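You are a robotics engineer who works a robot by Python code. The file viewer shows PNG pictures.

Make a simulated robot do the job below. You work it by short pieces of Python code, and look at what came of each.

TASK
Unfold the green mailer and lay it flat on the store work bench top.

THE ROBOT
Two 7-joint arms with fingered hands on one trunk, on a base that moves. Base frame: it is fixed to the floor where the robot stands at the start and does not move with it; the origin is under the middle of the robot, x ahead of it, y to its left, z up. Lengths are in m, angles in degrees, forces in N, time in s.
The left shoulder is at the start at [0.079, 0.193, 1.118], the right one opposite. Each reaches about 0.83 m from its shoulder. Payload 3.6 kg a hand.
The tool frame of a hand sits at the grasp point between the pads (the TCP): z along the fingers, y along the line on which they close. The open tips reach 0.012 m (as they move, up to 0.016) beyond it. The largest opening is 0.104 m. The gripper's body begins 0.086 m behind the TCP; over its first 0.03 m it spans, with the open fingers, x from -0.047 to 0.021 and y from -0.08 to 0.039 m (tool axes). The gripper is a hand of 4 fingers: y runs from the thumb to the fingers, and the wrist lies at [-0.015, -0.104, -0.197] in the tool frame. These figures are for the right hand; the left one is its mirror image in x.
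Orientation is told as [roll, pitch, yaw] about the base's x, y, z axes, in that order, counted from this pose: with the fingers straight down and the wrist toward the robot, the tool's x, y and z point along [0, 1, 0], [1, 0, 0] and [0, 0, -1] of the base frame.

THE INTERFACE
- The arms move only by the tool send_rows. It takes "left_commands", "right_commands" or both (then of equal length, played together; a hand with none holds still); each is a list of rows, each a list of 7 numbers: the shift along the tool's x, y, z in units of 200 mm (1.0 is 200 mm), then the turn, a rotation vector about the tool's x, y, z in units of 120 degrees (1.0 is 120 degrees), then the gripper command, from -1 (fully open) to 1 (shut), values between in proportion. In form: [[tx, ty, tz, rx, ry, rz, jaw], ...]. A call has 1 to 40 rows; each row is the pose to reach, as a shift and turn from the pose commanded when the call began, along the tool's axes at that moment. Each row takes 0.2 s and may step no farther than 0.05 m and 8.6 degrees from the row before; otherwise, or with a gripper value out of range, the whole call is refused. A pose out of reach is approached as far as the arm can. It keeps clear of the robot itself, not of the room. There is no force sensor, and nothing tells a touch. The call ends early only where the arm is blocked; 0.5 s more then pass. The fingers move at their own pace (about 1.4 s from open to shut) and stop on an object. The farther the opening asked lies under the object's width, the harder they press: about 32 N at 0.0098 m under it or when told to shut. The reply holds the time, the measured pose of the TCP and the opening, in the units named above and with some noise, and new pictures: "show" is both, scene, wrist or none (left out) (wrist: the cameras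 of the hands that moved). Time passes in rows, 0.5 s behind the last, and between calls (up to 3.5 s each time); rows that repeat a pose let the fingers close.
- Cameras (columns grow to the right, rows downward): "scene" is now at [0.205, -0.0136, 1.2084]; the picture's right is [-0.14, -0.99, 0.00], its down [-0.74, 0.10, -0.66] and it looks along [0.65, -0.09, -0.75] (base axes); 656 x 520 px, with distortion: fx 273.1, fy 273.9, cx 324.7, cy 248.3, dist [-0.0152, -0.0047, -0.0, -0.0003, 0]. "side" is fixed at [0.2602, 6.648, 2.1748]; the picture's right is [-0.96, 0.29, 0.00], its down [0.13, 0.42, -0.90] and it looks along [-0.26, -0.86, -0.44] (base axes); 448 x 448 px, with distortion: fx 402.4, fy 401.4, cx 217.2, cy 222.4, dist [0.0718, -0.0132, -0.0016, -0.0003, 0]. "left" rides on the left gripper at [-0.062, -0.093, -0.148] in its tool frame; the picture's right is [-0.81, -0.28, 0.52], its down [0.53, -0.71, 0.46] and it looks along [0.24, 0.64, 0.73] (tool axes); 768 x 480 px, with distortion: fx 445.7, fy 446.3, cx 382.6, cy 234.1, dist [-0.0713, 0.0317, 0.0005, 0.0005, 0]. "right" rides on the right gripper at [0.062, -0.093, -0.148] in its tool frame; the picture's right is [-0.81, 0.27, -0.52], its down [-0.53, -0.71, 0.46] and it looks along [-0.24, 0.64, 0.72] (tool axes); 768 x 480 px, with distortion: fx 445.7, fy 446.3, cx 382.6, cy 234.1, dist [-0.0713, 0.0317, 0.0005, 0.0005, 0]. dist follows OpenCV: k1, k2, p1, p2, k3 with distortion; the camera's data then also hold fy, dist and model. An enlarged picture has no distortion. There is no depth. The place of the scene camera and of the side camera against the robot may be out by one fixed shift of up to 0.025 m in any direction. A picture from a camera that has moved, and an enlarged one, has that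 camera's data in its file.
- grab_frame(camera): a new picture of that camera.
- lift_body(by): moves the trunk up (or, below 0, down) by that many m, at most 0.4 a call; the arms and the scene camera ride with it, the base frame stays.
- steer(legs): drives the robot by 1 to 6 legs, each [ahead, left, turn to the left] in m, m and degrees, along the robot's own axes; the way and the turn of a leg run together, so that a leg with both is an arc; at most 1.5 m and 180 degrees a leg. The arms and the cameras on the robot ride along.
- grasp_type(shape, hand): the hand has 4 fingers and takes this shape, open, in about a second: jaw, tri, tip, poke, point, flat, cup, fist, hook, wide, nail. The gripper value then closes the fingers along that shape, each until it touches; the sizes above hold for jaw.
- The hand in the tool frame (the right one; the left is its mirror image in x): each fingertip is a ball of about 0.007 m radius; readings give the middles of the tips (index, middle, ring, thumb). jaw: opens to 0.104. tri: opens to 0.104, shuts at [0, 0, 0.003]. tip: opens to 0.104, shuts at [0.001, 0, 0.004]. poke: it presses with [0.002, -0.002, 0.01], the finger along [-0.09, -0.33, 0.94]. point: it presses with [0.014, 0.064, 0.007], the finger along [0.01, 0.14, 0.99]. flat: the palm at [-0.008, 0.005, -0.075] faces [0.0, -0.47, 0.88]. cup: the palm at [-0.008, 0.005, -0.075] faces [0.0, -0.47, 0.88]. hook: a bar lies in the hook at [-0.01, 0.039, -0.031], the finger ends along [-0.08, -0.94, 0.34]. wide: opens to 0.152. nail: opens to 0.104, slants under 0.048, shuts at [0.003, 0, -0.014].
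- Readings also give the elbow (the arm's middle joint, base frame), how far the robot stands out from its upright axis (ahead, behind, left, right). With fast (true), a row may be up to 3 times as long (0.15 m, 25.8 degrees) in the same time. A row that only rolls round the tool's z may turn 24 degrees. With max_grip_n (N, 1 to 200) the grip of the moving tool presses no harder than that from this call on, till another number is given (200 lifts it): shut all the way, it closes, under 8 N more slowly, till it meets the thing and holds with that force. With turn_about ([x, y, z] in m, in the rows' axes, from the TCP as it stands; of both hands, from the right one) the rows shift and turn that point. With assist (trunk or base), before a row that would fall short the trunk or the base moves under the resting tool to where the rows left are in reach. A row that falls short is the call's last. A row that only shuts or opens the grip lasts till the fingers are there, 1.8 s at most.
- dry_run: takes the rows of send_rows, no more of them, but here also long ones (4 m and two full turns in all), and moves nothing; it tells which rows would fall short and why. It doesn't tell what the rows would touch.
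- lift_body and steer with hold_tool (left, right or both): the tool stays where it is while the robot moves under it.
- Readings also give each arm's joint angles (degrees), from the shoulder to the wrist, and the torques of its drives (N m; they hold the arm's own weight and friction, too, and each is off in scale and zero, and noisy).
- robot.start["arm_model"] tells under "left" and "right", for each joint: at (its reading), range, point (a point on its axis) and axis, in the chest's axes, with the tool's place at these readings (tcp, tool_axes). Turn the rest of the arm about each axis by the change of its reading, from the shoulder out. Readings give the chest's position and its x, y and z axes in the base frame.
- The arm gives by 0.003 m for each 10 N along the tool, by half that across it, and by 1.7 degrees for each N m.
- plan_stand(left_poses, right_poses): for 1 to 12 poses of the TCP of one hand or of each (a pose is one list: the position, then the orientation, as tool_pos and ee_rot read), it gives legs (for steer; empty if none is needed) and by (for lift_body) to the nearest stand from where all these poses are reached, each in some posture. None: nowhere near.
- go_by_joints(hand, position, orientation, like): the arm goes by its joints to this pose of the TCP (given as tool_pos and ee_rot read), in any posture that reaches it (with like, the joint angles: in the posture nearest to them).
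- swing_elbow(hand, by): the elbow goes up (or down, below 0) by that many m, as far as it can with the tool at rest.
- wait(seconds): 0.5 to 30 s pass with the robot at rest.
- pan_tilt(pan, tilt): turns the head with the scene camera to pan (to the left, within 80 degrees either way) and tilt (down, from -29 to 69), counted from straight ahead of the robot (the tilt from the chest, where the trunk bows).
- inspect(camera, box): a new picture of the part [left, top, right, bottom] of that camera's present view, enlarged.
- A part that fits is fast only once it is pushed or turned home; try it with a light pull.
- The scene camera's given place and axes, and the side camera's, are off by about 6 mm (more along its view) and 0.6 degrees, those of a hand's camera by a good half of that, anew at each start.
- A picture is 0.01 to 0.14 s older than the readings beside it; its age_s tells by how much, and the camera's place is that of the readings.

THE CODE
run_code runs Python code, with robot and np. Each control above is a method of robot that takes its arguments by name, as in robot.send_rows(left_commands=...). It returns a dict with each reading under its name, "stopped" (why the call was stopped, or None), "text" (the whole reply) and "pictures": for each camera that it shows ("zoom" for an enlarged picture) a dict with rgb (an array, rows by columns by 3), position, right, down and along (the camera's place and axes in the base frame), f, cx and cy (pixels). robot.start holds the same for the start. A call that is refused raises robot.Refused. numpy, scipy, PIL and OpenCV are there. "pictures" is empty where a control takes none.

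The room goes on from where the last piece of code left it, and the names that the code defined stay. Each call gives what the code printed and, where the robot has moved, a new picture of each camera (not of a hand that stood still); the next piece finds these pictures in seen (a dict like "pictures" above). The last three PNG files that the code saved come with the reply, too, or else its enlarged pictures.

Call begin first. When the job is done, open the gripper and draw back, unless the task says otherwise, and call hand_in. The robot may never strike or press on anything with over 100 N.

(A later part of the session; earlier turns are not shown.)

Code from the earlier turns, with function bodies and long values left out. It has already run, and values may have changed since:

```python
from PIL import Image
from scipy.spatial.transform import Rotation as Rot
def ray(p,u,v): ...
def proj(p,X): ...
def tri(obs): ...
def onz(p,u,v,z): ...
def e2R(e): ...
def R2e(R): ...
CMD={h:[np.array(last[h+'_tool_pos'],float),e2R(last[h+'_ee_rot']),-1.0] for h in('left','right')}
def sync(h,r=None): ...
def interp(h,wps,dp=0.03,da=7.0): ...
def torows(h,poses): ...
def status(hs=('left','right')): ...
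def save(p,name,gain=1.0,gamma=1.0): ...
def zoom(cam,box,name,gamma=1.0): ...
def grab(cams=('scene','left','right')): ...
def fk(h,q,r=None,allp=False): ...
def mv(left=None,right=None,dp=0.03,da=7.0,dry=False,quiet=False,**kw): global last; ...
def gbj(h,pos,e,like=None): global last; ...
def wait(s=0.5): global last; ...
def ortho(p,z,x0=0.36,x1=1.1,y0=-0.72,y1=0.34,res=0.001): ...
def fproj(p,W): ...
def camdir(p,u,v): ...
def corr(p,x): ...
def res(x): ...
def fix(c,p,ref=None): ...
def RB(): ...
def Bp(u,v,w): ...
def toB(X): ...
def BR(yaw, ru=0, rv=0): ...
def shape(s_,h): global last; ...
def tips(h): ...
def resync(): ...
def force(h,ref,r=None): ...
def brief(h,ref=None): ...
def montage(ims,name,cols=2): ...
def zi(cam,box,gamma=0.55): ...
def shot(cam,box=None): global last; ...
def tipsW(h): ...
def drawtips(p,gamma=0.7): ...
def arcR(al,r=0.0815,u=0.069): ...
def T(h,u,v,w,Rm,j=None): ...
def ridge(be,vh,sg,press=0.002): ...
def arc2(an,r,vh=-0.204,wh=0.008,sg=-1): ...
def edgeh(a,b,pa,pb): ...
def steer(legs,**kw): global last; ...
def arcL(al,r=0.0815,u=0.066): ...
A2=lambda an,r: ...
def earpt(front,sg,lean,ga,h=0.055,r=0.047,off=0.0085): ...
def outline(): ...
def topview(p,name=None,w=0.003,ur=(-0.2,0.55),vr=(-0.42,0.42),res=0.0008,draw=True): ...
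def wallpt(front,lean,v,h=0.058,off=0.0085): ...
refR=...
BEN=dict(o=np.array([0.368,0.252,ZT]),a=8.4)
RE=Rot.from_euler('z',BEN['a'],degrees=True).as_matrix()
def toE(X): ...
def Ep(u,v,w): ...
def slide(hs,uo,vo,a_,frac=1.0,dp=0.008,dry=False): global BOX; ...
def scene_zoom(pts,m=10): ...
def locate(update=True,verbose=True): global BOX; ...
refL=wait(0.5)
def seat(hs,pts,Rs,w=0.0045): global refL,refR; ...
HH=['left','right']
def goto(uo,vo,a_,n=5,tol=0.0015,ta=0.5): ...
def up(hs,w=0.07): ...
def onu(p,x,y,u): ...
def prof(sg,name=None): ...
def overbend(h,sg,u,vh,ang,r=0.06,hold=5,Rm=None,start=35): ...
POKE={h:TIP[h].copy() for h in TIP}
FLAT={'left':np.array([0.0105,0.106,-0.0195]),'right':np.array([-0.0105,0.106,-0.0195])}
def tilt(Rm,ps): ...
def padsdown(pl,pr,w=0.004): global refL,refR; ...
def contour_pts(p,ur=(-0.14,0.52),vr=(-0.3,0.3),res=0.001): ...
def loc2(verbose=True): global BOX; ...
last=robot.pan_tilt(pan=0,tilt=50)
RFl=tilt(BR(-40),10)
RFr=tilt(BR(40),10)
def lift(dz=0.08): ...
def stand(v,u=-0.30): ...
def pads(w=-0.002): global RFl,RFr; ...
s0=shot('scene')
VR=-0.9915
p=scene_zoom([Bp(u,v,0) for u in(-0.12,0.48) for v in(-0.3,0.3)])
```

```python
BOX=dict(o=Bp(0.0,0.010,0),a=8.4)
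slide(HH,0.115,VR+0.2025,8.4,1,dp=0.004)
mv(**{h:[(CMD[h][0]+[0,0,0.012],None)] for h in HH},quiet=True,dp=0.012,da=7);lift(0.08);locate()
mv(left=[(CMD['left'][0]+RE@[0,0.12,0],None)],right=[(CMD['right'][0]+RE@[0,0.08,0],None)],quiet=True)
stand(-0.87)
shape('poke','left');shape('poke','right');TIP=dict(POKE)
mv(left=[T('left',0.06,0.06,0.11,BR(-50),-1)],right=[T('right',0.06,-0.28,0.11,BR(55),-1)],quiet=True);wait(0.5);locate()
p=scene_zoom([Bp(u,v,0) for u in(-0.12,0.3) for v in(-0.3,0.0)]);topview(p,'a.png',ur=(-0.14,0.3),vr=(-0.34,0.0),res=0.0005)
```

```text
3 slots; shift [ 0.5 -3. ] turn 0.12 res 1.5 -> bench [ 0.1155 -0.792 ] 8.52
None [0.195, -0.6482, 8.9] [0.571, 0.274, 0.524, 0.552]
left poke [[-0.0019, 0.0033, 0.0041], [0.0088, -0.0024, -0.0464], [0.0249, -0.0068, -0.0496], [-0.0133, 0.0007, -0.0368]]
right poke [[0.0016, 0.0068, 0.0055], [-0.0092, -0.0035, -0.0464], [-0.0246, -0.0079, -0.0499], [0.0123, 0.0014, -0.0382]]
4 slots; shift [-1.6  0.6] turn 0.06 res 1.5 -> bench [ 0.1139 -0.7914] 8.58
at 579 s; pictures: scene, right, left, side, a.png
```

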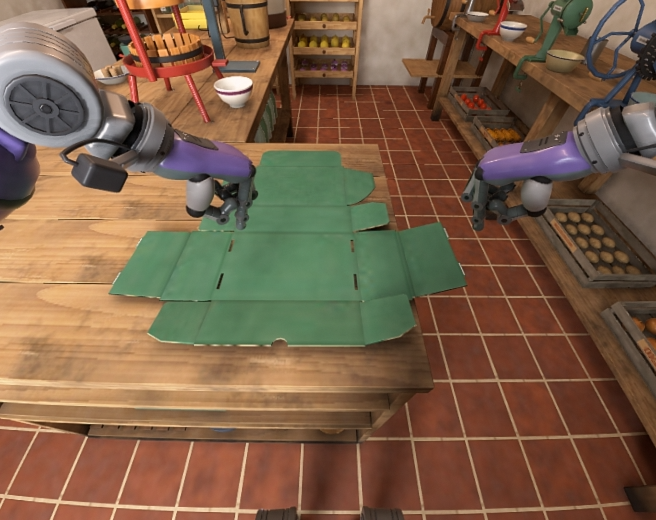

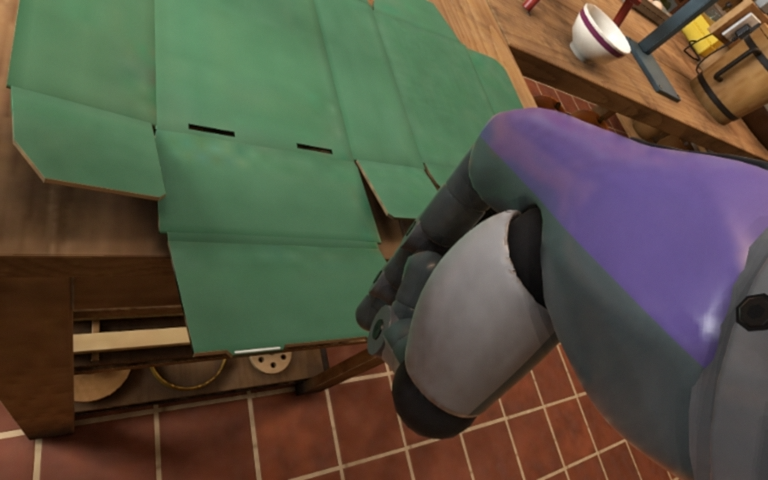

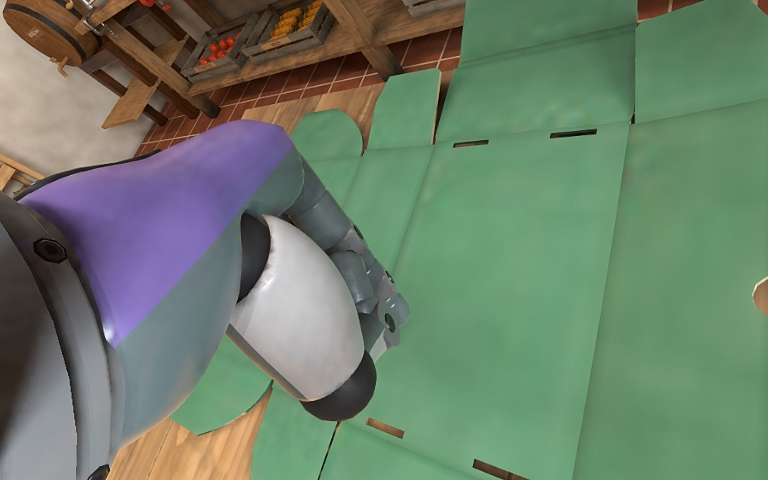

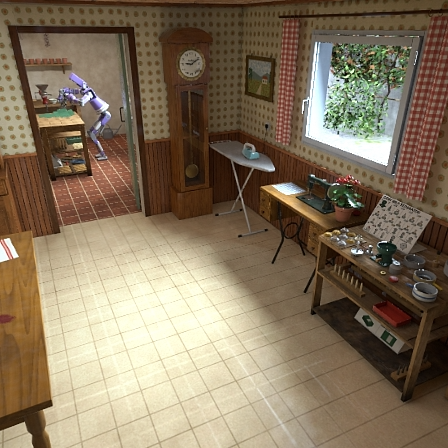

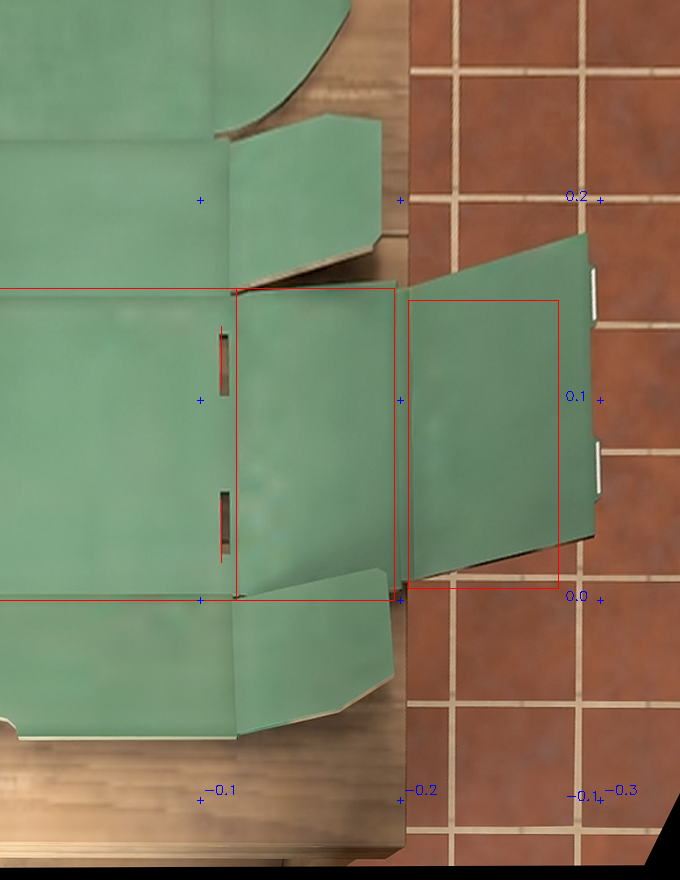

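```python
s0=shot('scene');b=shot('right');print(toB(s0['position']))
print(edgeh(s0,b,(466,286),(194,352)),edgeh(s0,b,(415,296),(168,240)),edgeh(s0,b,(418,325),(45,180)))
ims=[prof(-1)[1]]
Rl=BR(-60);Rr=BR(65)
mv(right=[T('right',0.078,-0.285,0.09,Rr)],left=[T('left',0.078,-0.15,0.08,Rl)],quiet=True)
seat(['left'],[(0.078,-0.155)],[Rl],w=0.005)
overbend('right',-1,0.078,0.204,20,Rm=Rr,start=32)
ims.append(prof(-1)[1]);montage(ims,'a.png')
```

```text
[-0.2151 -0.0592  0.3824]
(array([   8.1, -270.5,   41.4]), [0.0018, 0.0018]) (array([   4.5, -200.3,   16.9]), [0.0008, 0.0008]) (array([ -53.8, -184.3,   42.7]), [0.0023, 0.0023])
l at [  79.2 -153.3   12.6] err [ 1.6 -2.   4.6] [-0.3 -0.2  0.4] gap 0.0 F [-0.6  0.9 -6.6]
   tip [  76.9 -154.3   10. ]
r at [  82.7 -263.3   -8.4] err [ 1.5  1.5 -0.4] [0.  0.1 0.1] gap 0.0 F [-0.1  0.8 -0.8]
at 597 s; pictures: scene, right, left, side, a.png
```

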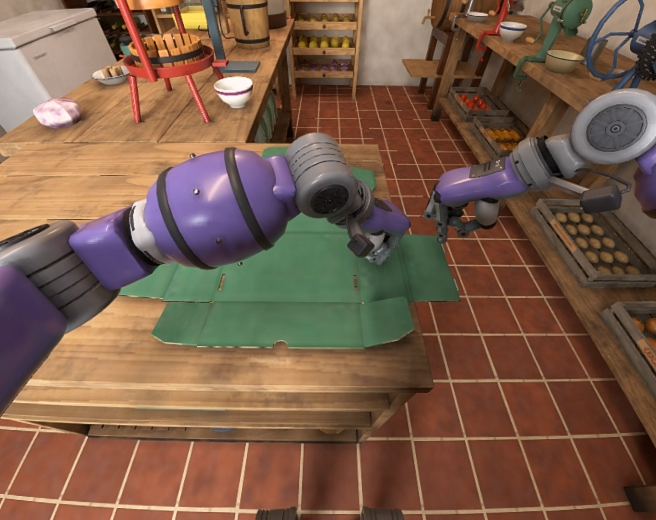

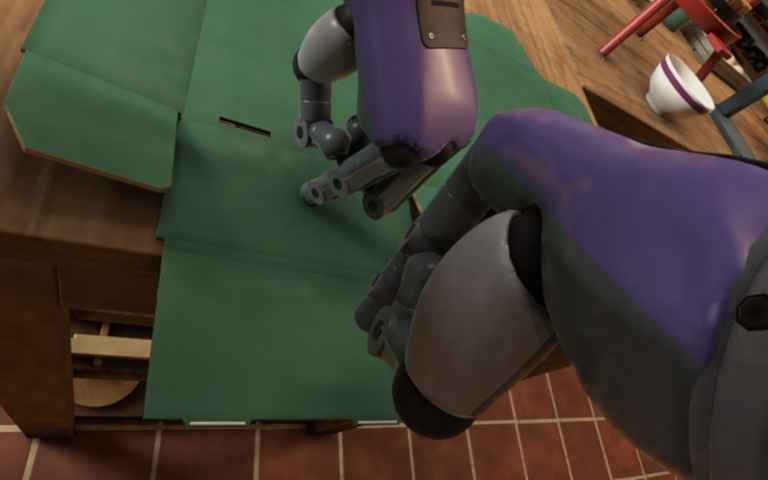

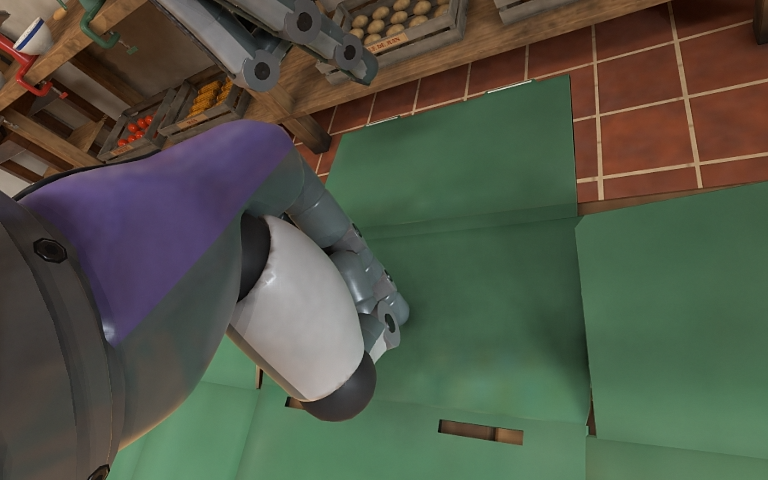

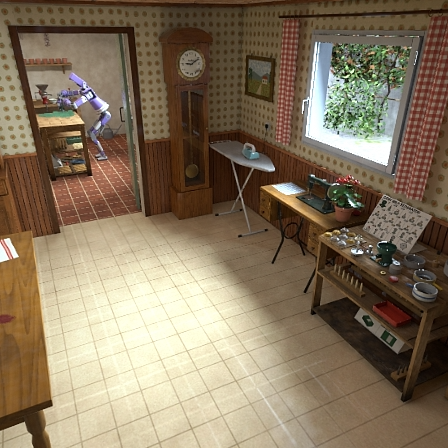

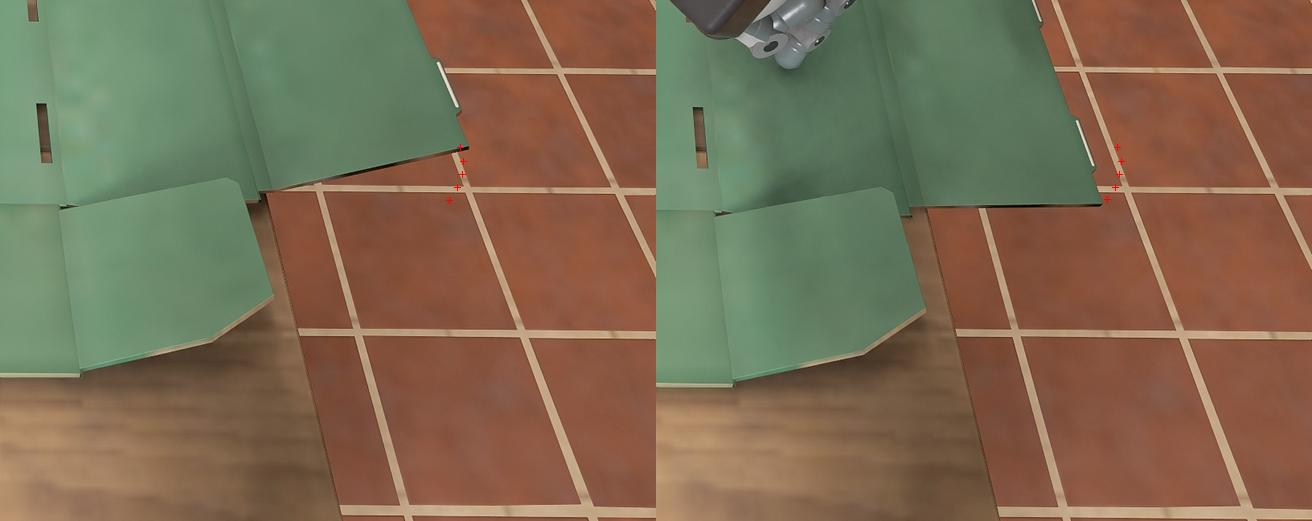

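```python
up(['left'],0.08)
mv(left=[T('left',0.03,0.12,0.11,BR(-40))],right=[T('right',0.03,-0.16,0.11,BR(40))],quiet=True)
shape('flat','left');shape('flat','right');TIP=dict(FLAT);locate()
pads()
slide(HH,0.115,VR+0.112-0.008,8.4,1,dp=0.005)
mv(right=[(CMD['right'][0]+[0,0,0.012],None),(CMD['right'][0]+[0,0,0.10],None)],quiet=True,dp=0.02)
shape('poke','right');TIP['right']=POKE['right']
mv(right=[T('right',0.06,-0.25,0.11,BR(55),-1)],quiet=True);wait(0.5);locate()
p=scene_zoom([Bp(u,v,0) for u in(-0.12,0.3) for v in(-0.3,0.0)]);topview(p,'a.png',ur=(-0.14,0.3),vr=(-0.34,0.14),res=0.0005)
```

```text
left flat [[-0.0096, 0.0933, -0.0207], [0.0093, 0.1035, -0.0164], [0.0316, 0.0926, -0.0179], [-0.0445, 0.0544, -0.047]]
right flat [[0.0095, 0.0944, -0.0218], [-0.0109, 0.103, -0.016], [-0.0334, 0.0919, -0.0176], [0.0437, 0.0549, -0.0464]]
4 slots; shift [ 0.9 -0.2] turn -0.34 res 1.4 -> bench [ 0.1148 -0.7917] 8.24
l at [ 49.5 116.2 -34.7] err [-1.4 -0.6  4.9] [-0.7 -1.1  0.1] gap 0.0 F [-2.3  0.9 -4.5]
[[111.0, 50.0, 7.0], [135.0, 60.0, 9.0], [140.0, 82.0, 9.0], [58.0, 56.0, 22.0]]
r at [  50.9 -115.8  -37.3] err [-0.   1.1  2.3] [ 0.7 -1.3  0.2] gap 0.0 F [-1.3  0.1 -6.6]
[[113.0, -46.0, 7.0], [136.0, -58.0, 6.0], [142.0, -80.0, 7.0], [60.0, -55.0, 20.0]]
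right poke [[0.0029, 0.0046, 0.0046], [-0.009, -0.0029, -0.0424], [-0.025, -0.007, -0.0492], [0.0113, 0.0008, -0.0367]]
2 slots; shift [-2.7  4.7] turn 0.15 res 0.4 -> bench [ 0.1123 -0.8828] 8.55
at 616 s; pictures: scene, right, left, side, a.png
```

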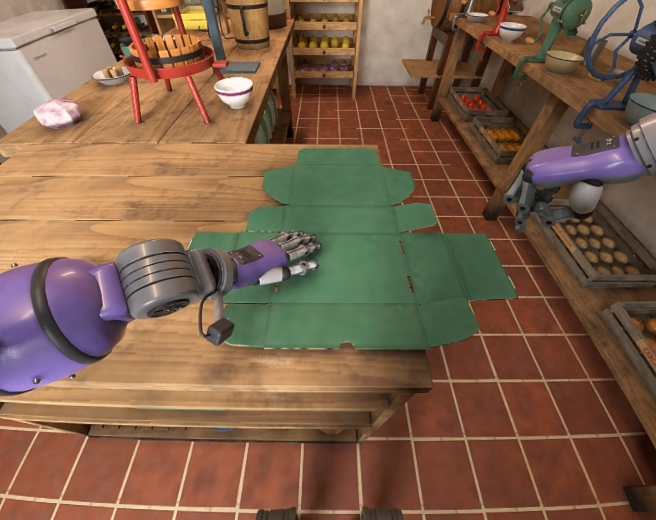

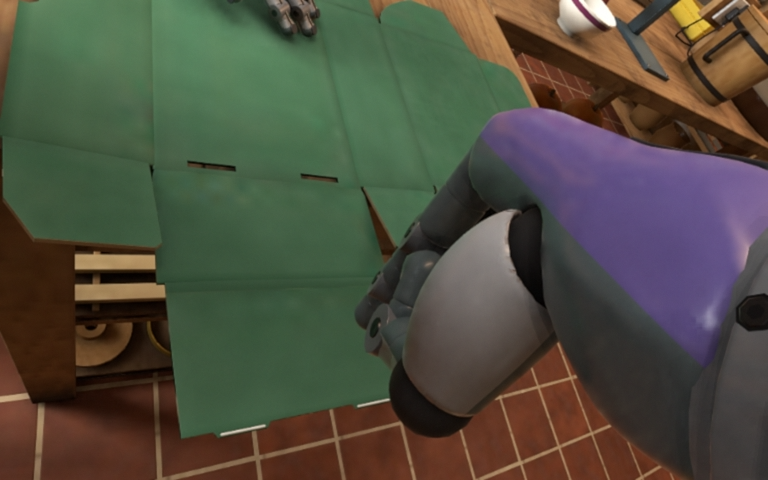

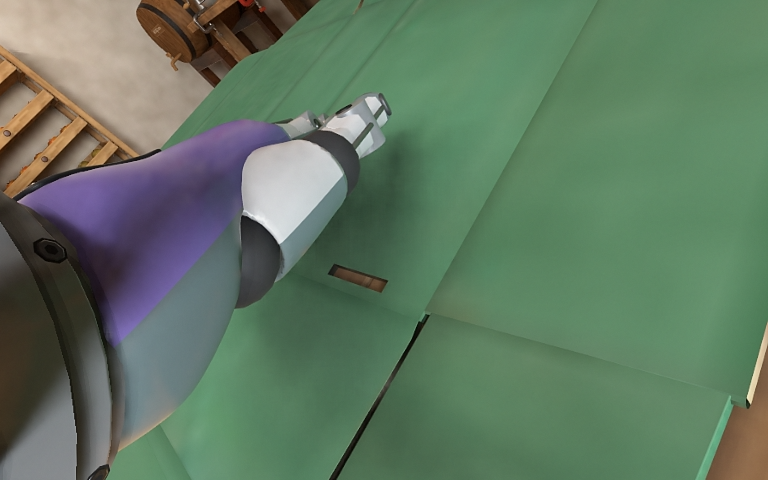

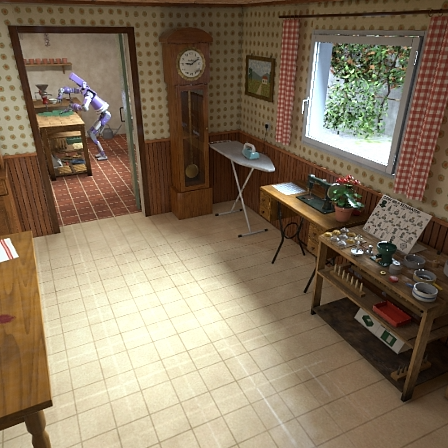

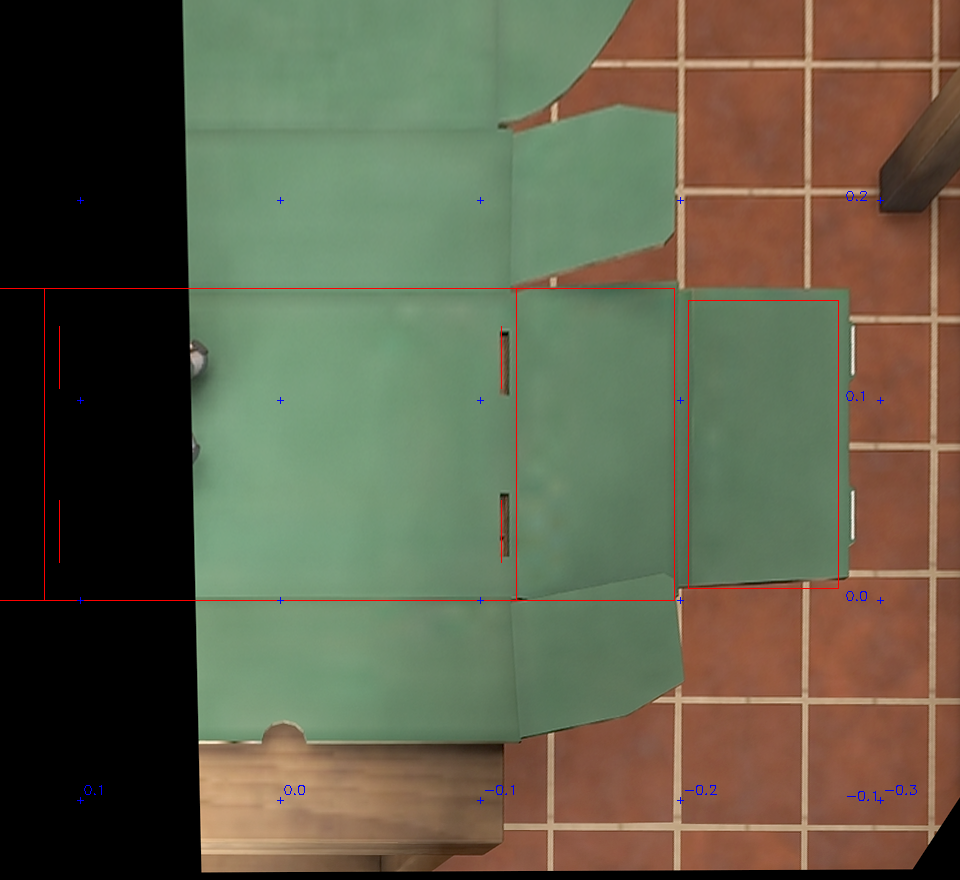

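```python
Rr=BR(45,0,-10)
mv(right=[T('right',0.12,-0.17,0.10,Rr,-1)],quiet=True)
overbend('right',-1,0.195,0.115,14,r=0.05,Rm=Rr,start=30)
Rr=BR(55)
overbend('right',-1,0.078,0.118,6.5,r=0.065,Rm=Rr,start=14)
overbend('right',-1,-0.038,0.115,14,r=0.05,Rm=Rr,start=42)
mv(right=[T('right',0.0,-0.30,0.09,BR(55))],quiet=True);wait(0.5);locate()
p=scene_zoom([Bp(u,v,0) for u in(-0.12,0.3) for v in(-0.3,0.0)])
montage([topview(p,ur=(-0.14,0.3),vr=(-0.34,0.0),res=0.0005),prof(-1)[1]],'a.png')
```

```text
r at [ 196.5 -167.6   -0.7] err [-0.4  0.5 -1.7] [-0.2 -0.1  0.2] gap 0.0 F [ 0.3  0.7 -1. ]
r at [  80.7 -185.3    6. ] err [-0.2  0.3  0.4] [0.2 0.1 0.2] gap 0.0 F [ 0.2  0.9 -1.2]
r at [ -34.9 -166.3    0.2] err [ 0.3  1.3 -0.5] [ 0.2 -0.1 -0. ] gap 0.0 F [-1.6 -0.8  2.7]
2 slots; shift [-0.  0.] turn 0.01 res 0.4 -> bench [ 0.1123 -0.8827] 8.56
at 657 s; pictures: scene, right, side, a.png
```

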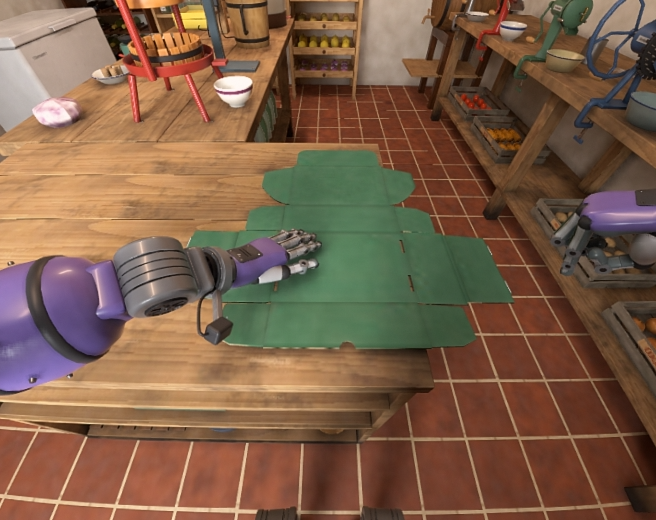

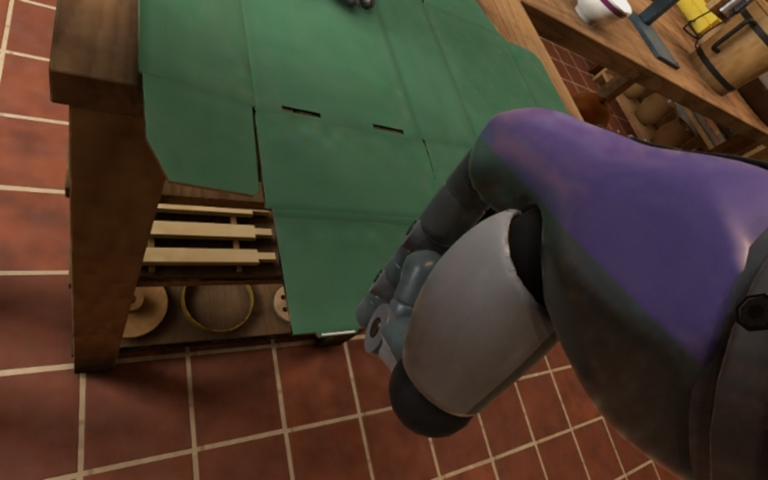

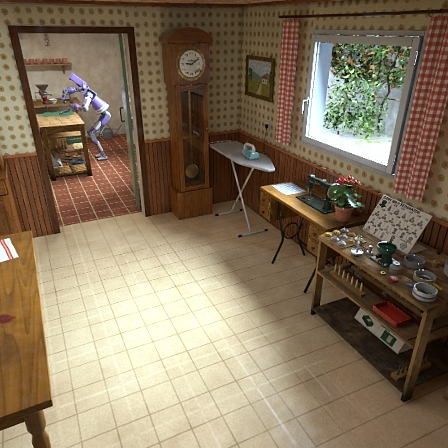

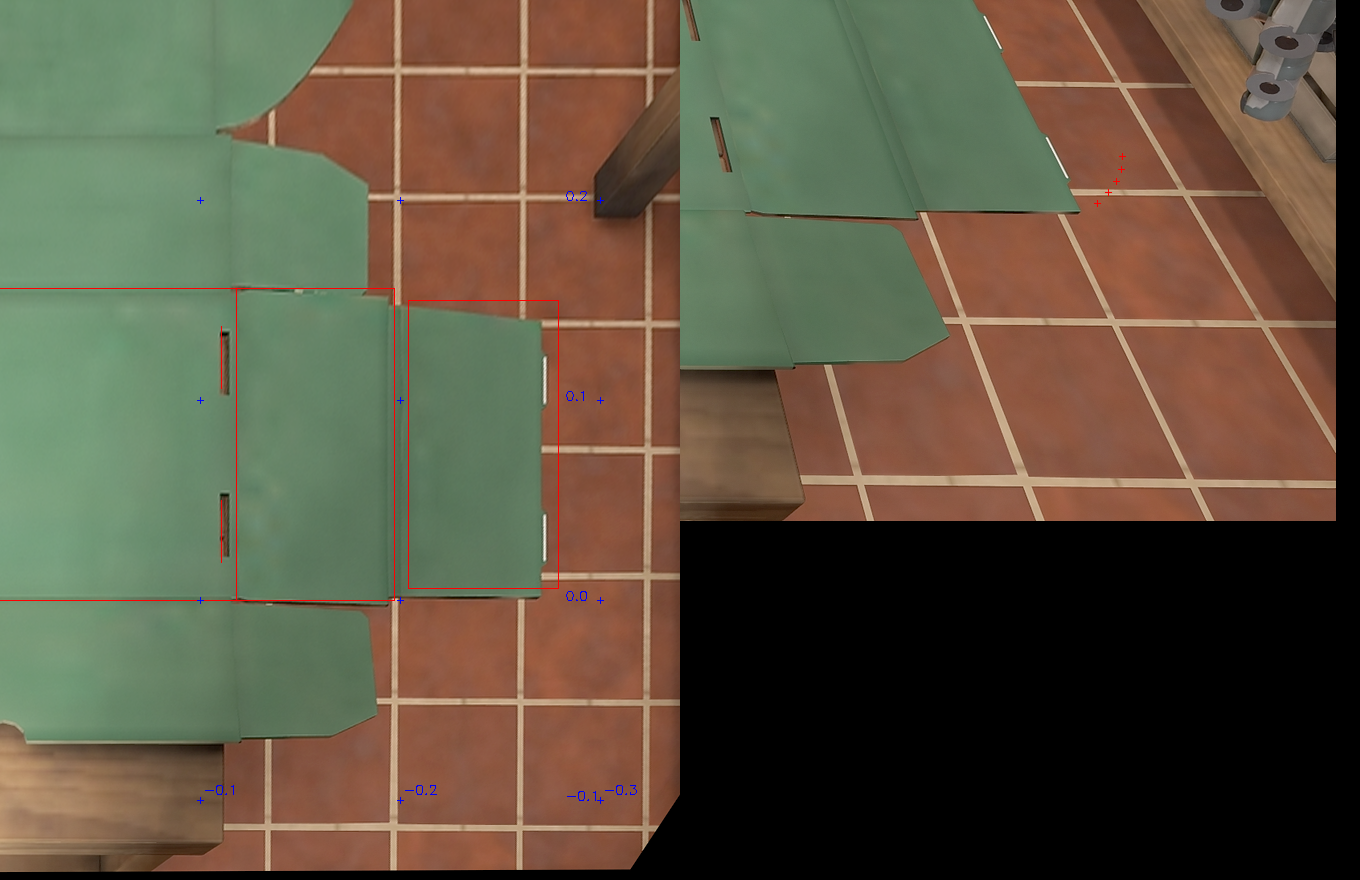

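```python
mv(left=[(CMD['left'][0]+[0,0,0.012],None),(CMD['left'][0]+[0,0,0.08],None)],right=[T('right',0.03,-0.16,0.11,BR(40))],quiet=True,dp=0.02)
shape('flat','right');TIP=dict(FLAT)
stand(-0.80);locate()
pads()
slide(HH,0.112,-0.66,8.4,1,dp=0.006)
lift(0.012);lift(0.08);locate()
mv(left=[(CMD['left'][0]+RE@[0,-0.1,0],None)],right=[(CMD['right'][0]+RE@[0,-0.18,0],None)],quiet=True)
stand(-0.57,-0.36);locate()
s0=shot('scene');topview(s0,'a.png',ur=(-0.14,0.52),vr=(-0.36,0.36),res=0.0008)
```

```text
right flat [[0.0105, 0.0923, -0.02], [-0.0107, 0.1016, -0.0159], [-0.0319, 0.0891, -0.016], [0.0443, 0.0541, -0.0459]]
None [0.1889, -0.5834, 8.2] [0.568, 0.273, 0.512, 0.552]
4 slots; shift [ 0.3 -0.6] turn 0.0 res 0.9 -> bench [ 0.1126 -0.8834] 8.56
l at [ 51.5 117.3 -37.7] err [0.6 0.4 1.9] [-0.5 -1.2 -0.2] gap 0.0 F [-1.9  1.2 -5.3]
[[113.0, 50.0, 7.0], [136.0, 59.0, 7.0], [143.0, 84.0, 7.0], [60.0, 57.0, 19.0]]
r at [  51.7 -118.8  -36.3] err [ 0.8 -1.9  3.3] [ 0.8 -1.2  0.3] gap 0.0959 F [-1.7  0.3 -5.8]
[[111.0, -52.0, 9.0], [136.0, -62.0, 7.0], [142.0, -84.0, 7.0], [60.0, -58.0, 21.0]]
3 slots; shift [-4.1 -2.1] turn -3.05 res 0.7 -> bench [ 0.1079 -0.6621] 5.35
None [0.0921, -0.3638, 8.3] [0.564, 0.273, 0.551, 0.551]
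3 slots; shift [1.1 0.7] turn 0.11 res 0.9 -> bench [ 0.109  -0.6614] 5.46
at 683 s; pictures: scene, right, left, side, a.png
```

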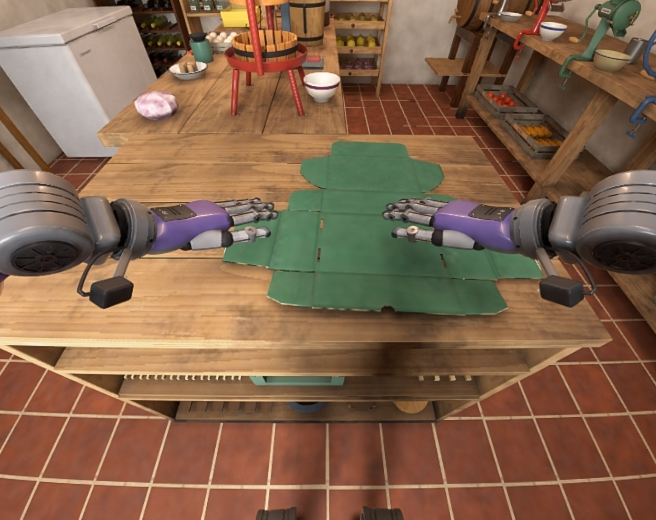

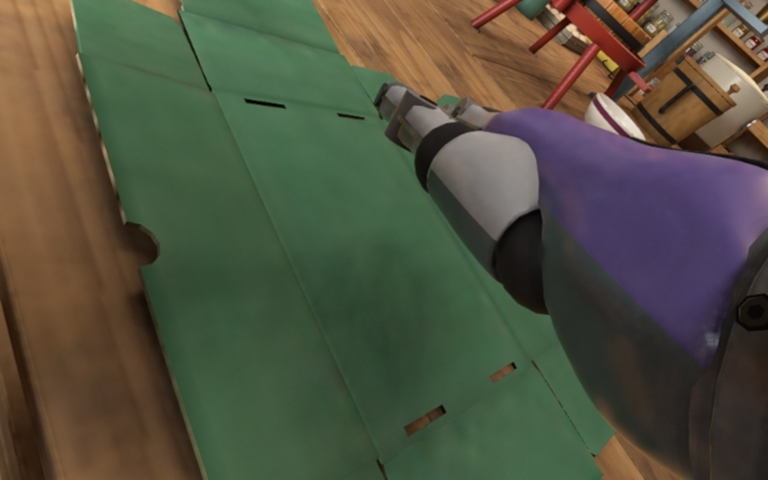

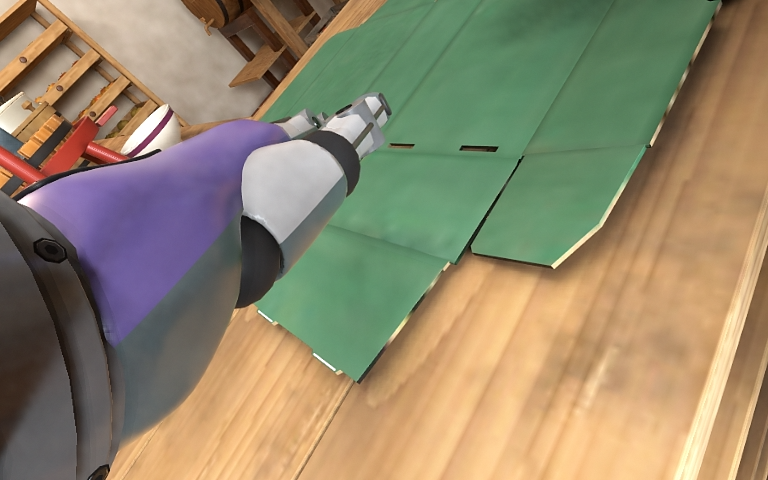

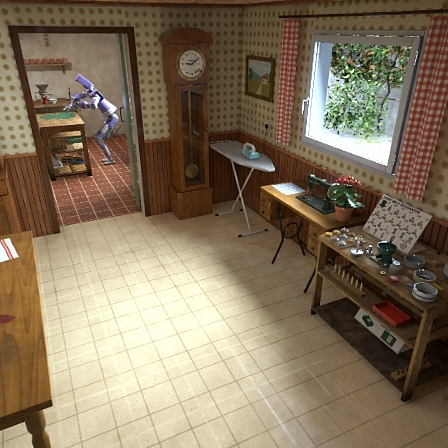

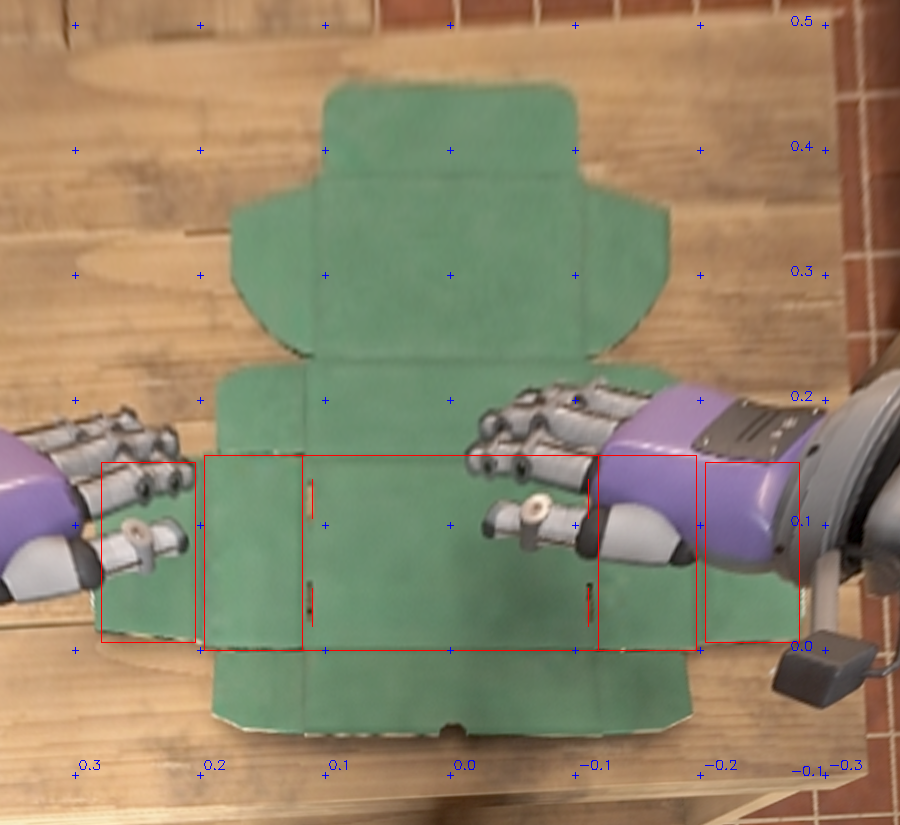

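```python
status()
p=shot('scene');Image.fromarray(p['rgb']).resize((1312,1040),Image.BICUBIC).save('s.png')
topview(p,'top.png')
im=zi('side',[20,70,110,160],1)
```

```text
left pos [0.5276, -0.1415, 0.8725] rot [0.2, -9.9, -31.6] gap 0.0 err mm [0. 0. 0.] deg [0. 0. 0.] 
   q [83.6, 72.2, -62.7, 131.5, 58.7, -45.8, 23.5] tq [9.35, 3.86, 6.76, 1.68, -0.18, 0.87, 0.01] elbow [0.2088, 0.1362, 1.0558]
right pos [0.5729, -0.4519, 0.8737] rot [0.0, -10.0, 48.8] gap 0.0959 err mm [0. 0. 0.] deg [0. 0. 0.] 
   q [86.9, 72.3, -66.2, 131.5, 58.9, -45.1, 23.9] tq [10.04, 7.22, 8.03, 0.38, -0.08, 0.45, 0.11] elbow [0.3465, -0.8138, 1.0599]
at 683 s; pictures: s.png, top.png
```

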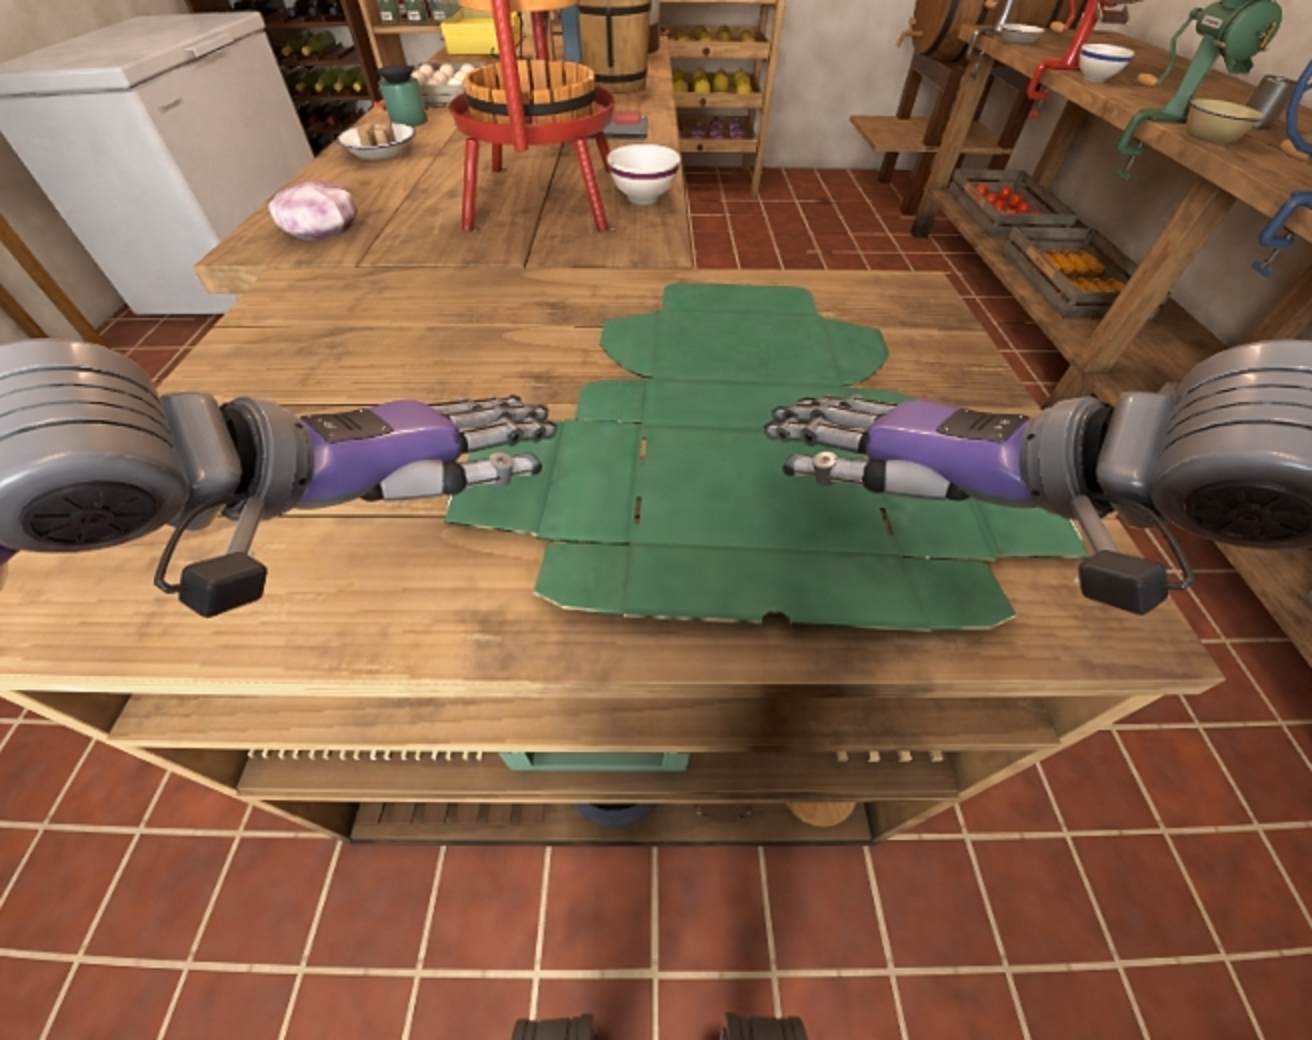

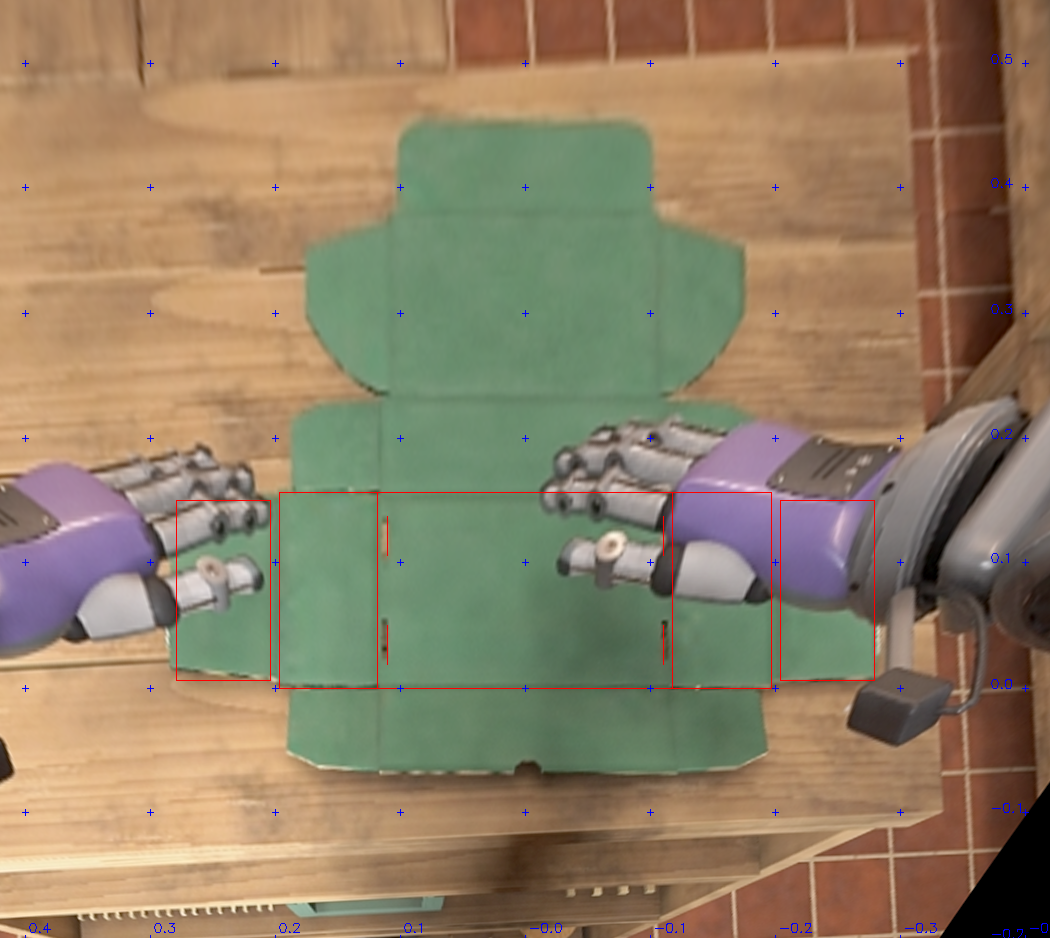

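```python
stand(-0.58,-0.41)
locate()
print(toE([*last['robot x, y, heading'][:2],0]))
print(TIP)
pads()
slide(HH,0.04,-0.57,8.4,dry=True)
```

```text
None [0.0548, -0.3844, 8.4] [0.563, 0.274, 0.552, 0.551]
2 slots; shift [-0.5  0.1] turn -0.23 res 0.9 -> bench [ 0.1085 -0.6613] 5.23
[-0.403  -0.5839 -0.821 ]
{'left': array([ 0.0105,  0.106 , -0.0195]), 'right': array([-0.0105,  0.106 , -0.0195])}
l at [ 50.4 117.9 -35.8] err [-0.4  1.1  3.8] [-0.5 -0.9 -0.1] gap 0.0 F [-1.9  0.6 -5.6]
[[112.0, 51.0, 7.0], [136.0, 61.0, 8.0], [142.0, 83.0, 9.0], [59.0, 57.0, 21.0]]
r at [  51.7 -117.6  -35.9] err [ 0.8 -0.7  3.7] [ 0.7 -0.8  0.1] gap 0.0002 F [ 0.5  1.  -5.9]
[[113.0, -51.0, 7.0], [137.0, -60.0, 7.0], [143.0, -84.0, 8.0], [61.0, -56.0, 22.0]]
every row is in reach
left fingertips at the last pose, as now bent (base frame): [[0.596, -0.239, 0.823], [0.617, -0.227, 0.823], [0.62, -0.203, 0.823], [0.543, -0.241, 0.837]]
right fingertips at the last pose, as now bent (base frame): [[0.611, -0.339, 0.822], [0.635, -0.346, 0.821], [0.645, -0.368, 0.822], [0.56, -0.352, 0.837]]
at 689 s; pictures: scene, right, left, side, 884_zoom.png
```

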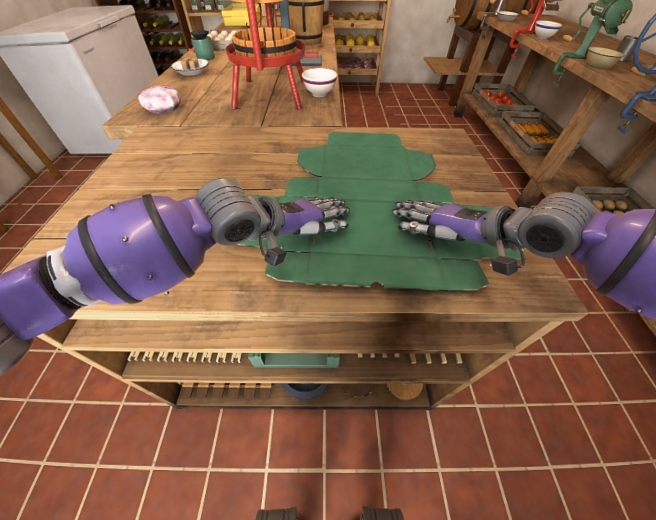

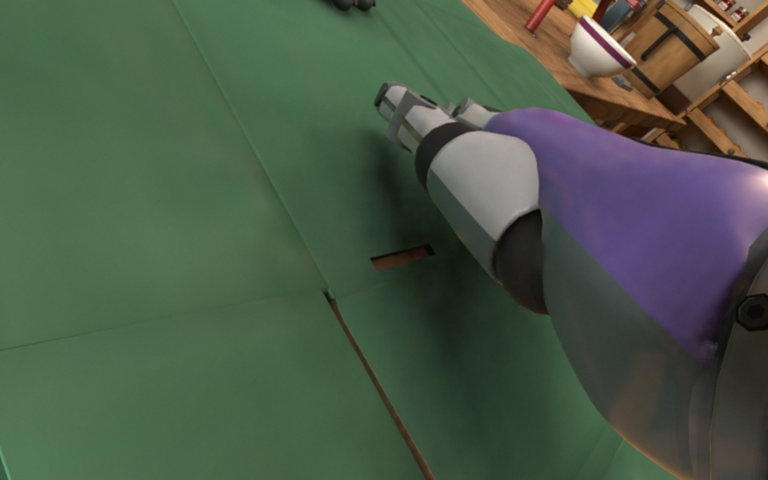

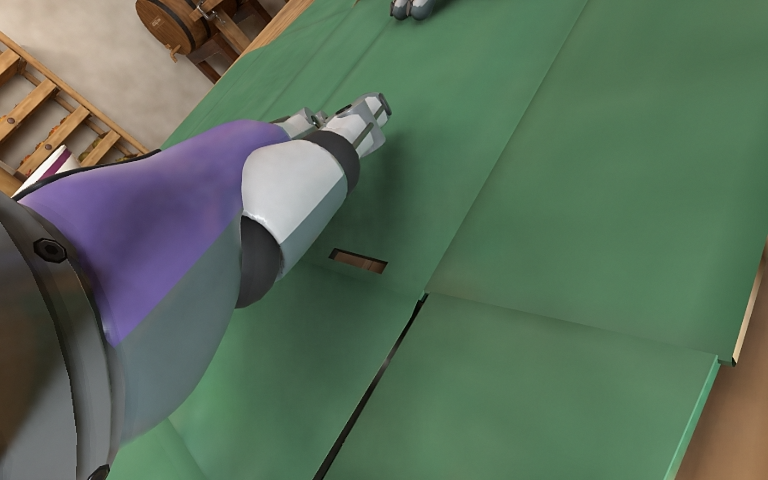

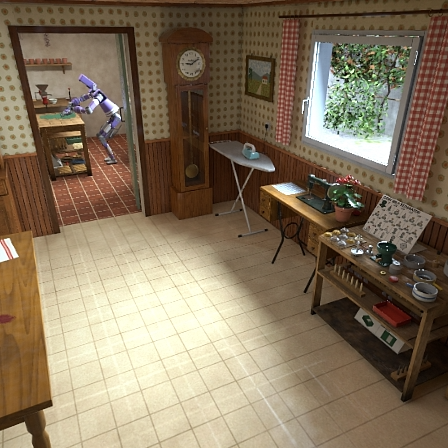

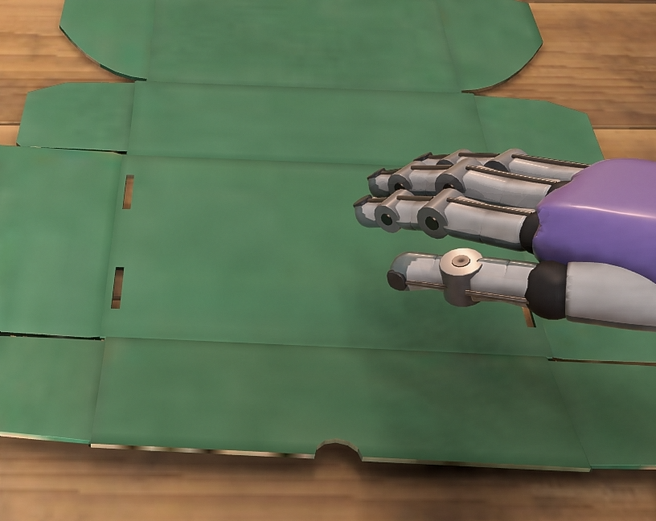

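```python
slide(HH,0.03,-0.56,8.4,dp=0.006)
for h in HH: brief(h,refL)
lift(0.012);lift(0.08);locate()
p=shot('scene');topview(p,'top.png')
```

```text
l at [ 51.9 112.6 -33.3] err [ 1.  -4.2  6.3] [-0.7 -1.5 -0.8] gap 0.0961 F [-6.4  5.9 -8.7]
r at [  54.1 -119.2  -33.7] err [ 3.2 -2.3  5.9] [ 0.9 -1.5 -0.3] gap 0.0002 F [ -1.3   2.9 -10. ]
3 slots; shift [  5.8 -10.5] turn 0.11 res 1.2 -> bench [ 0.0358 -0.5705] 8.51
at 697 s; pictures: scene, right, left, side, top.png
```

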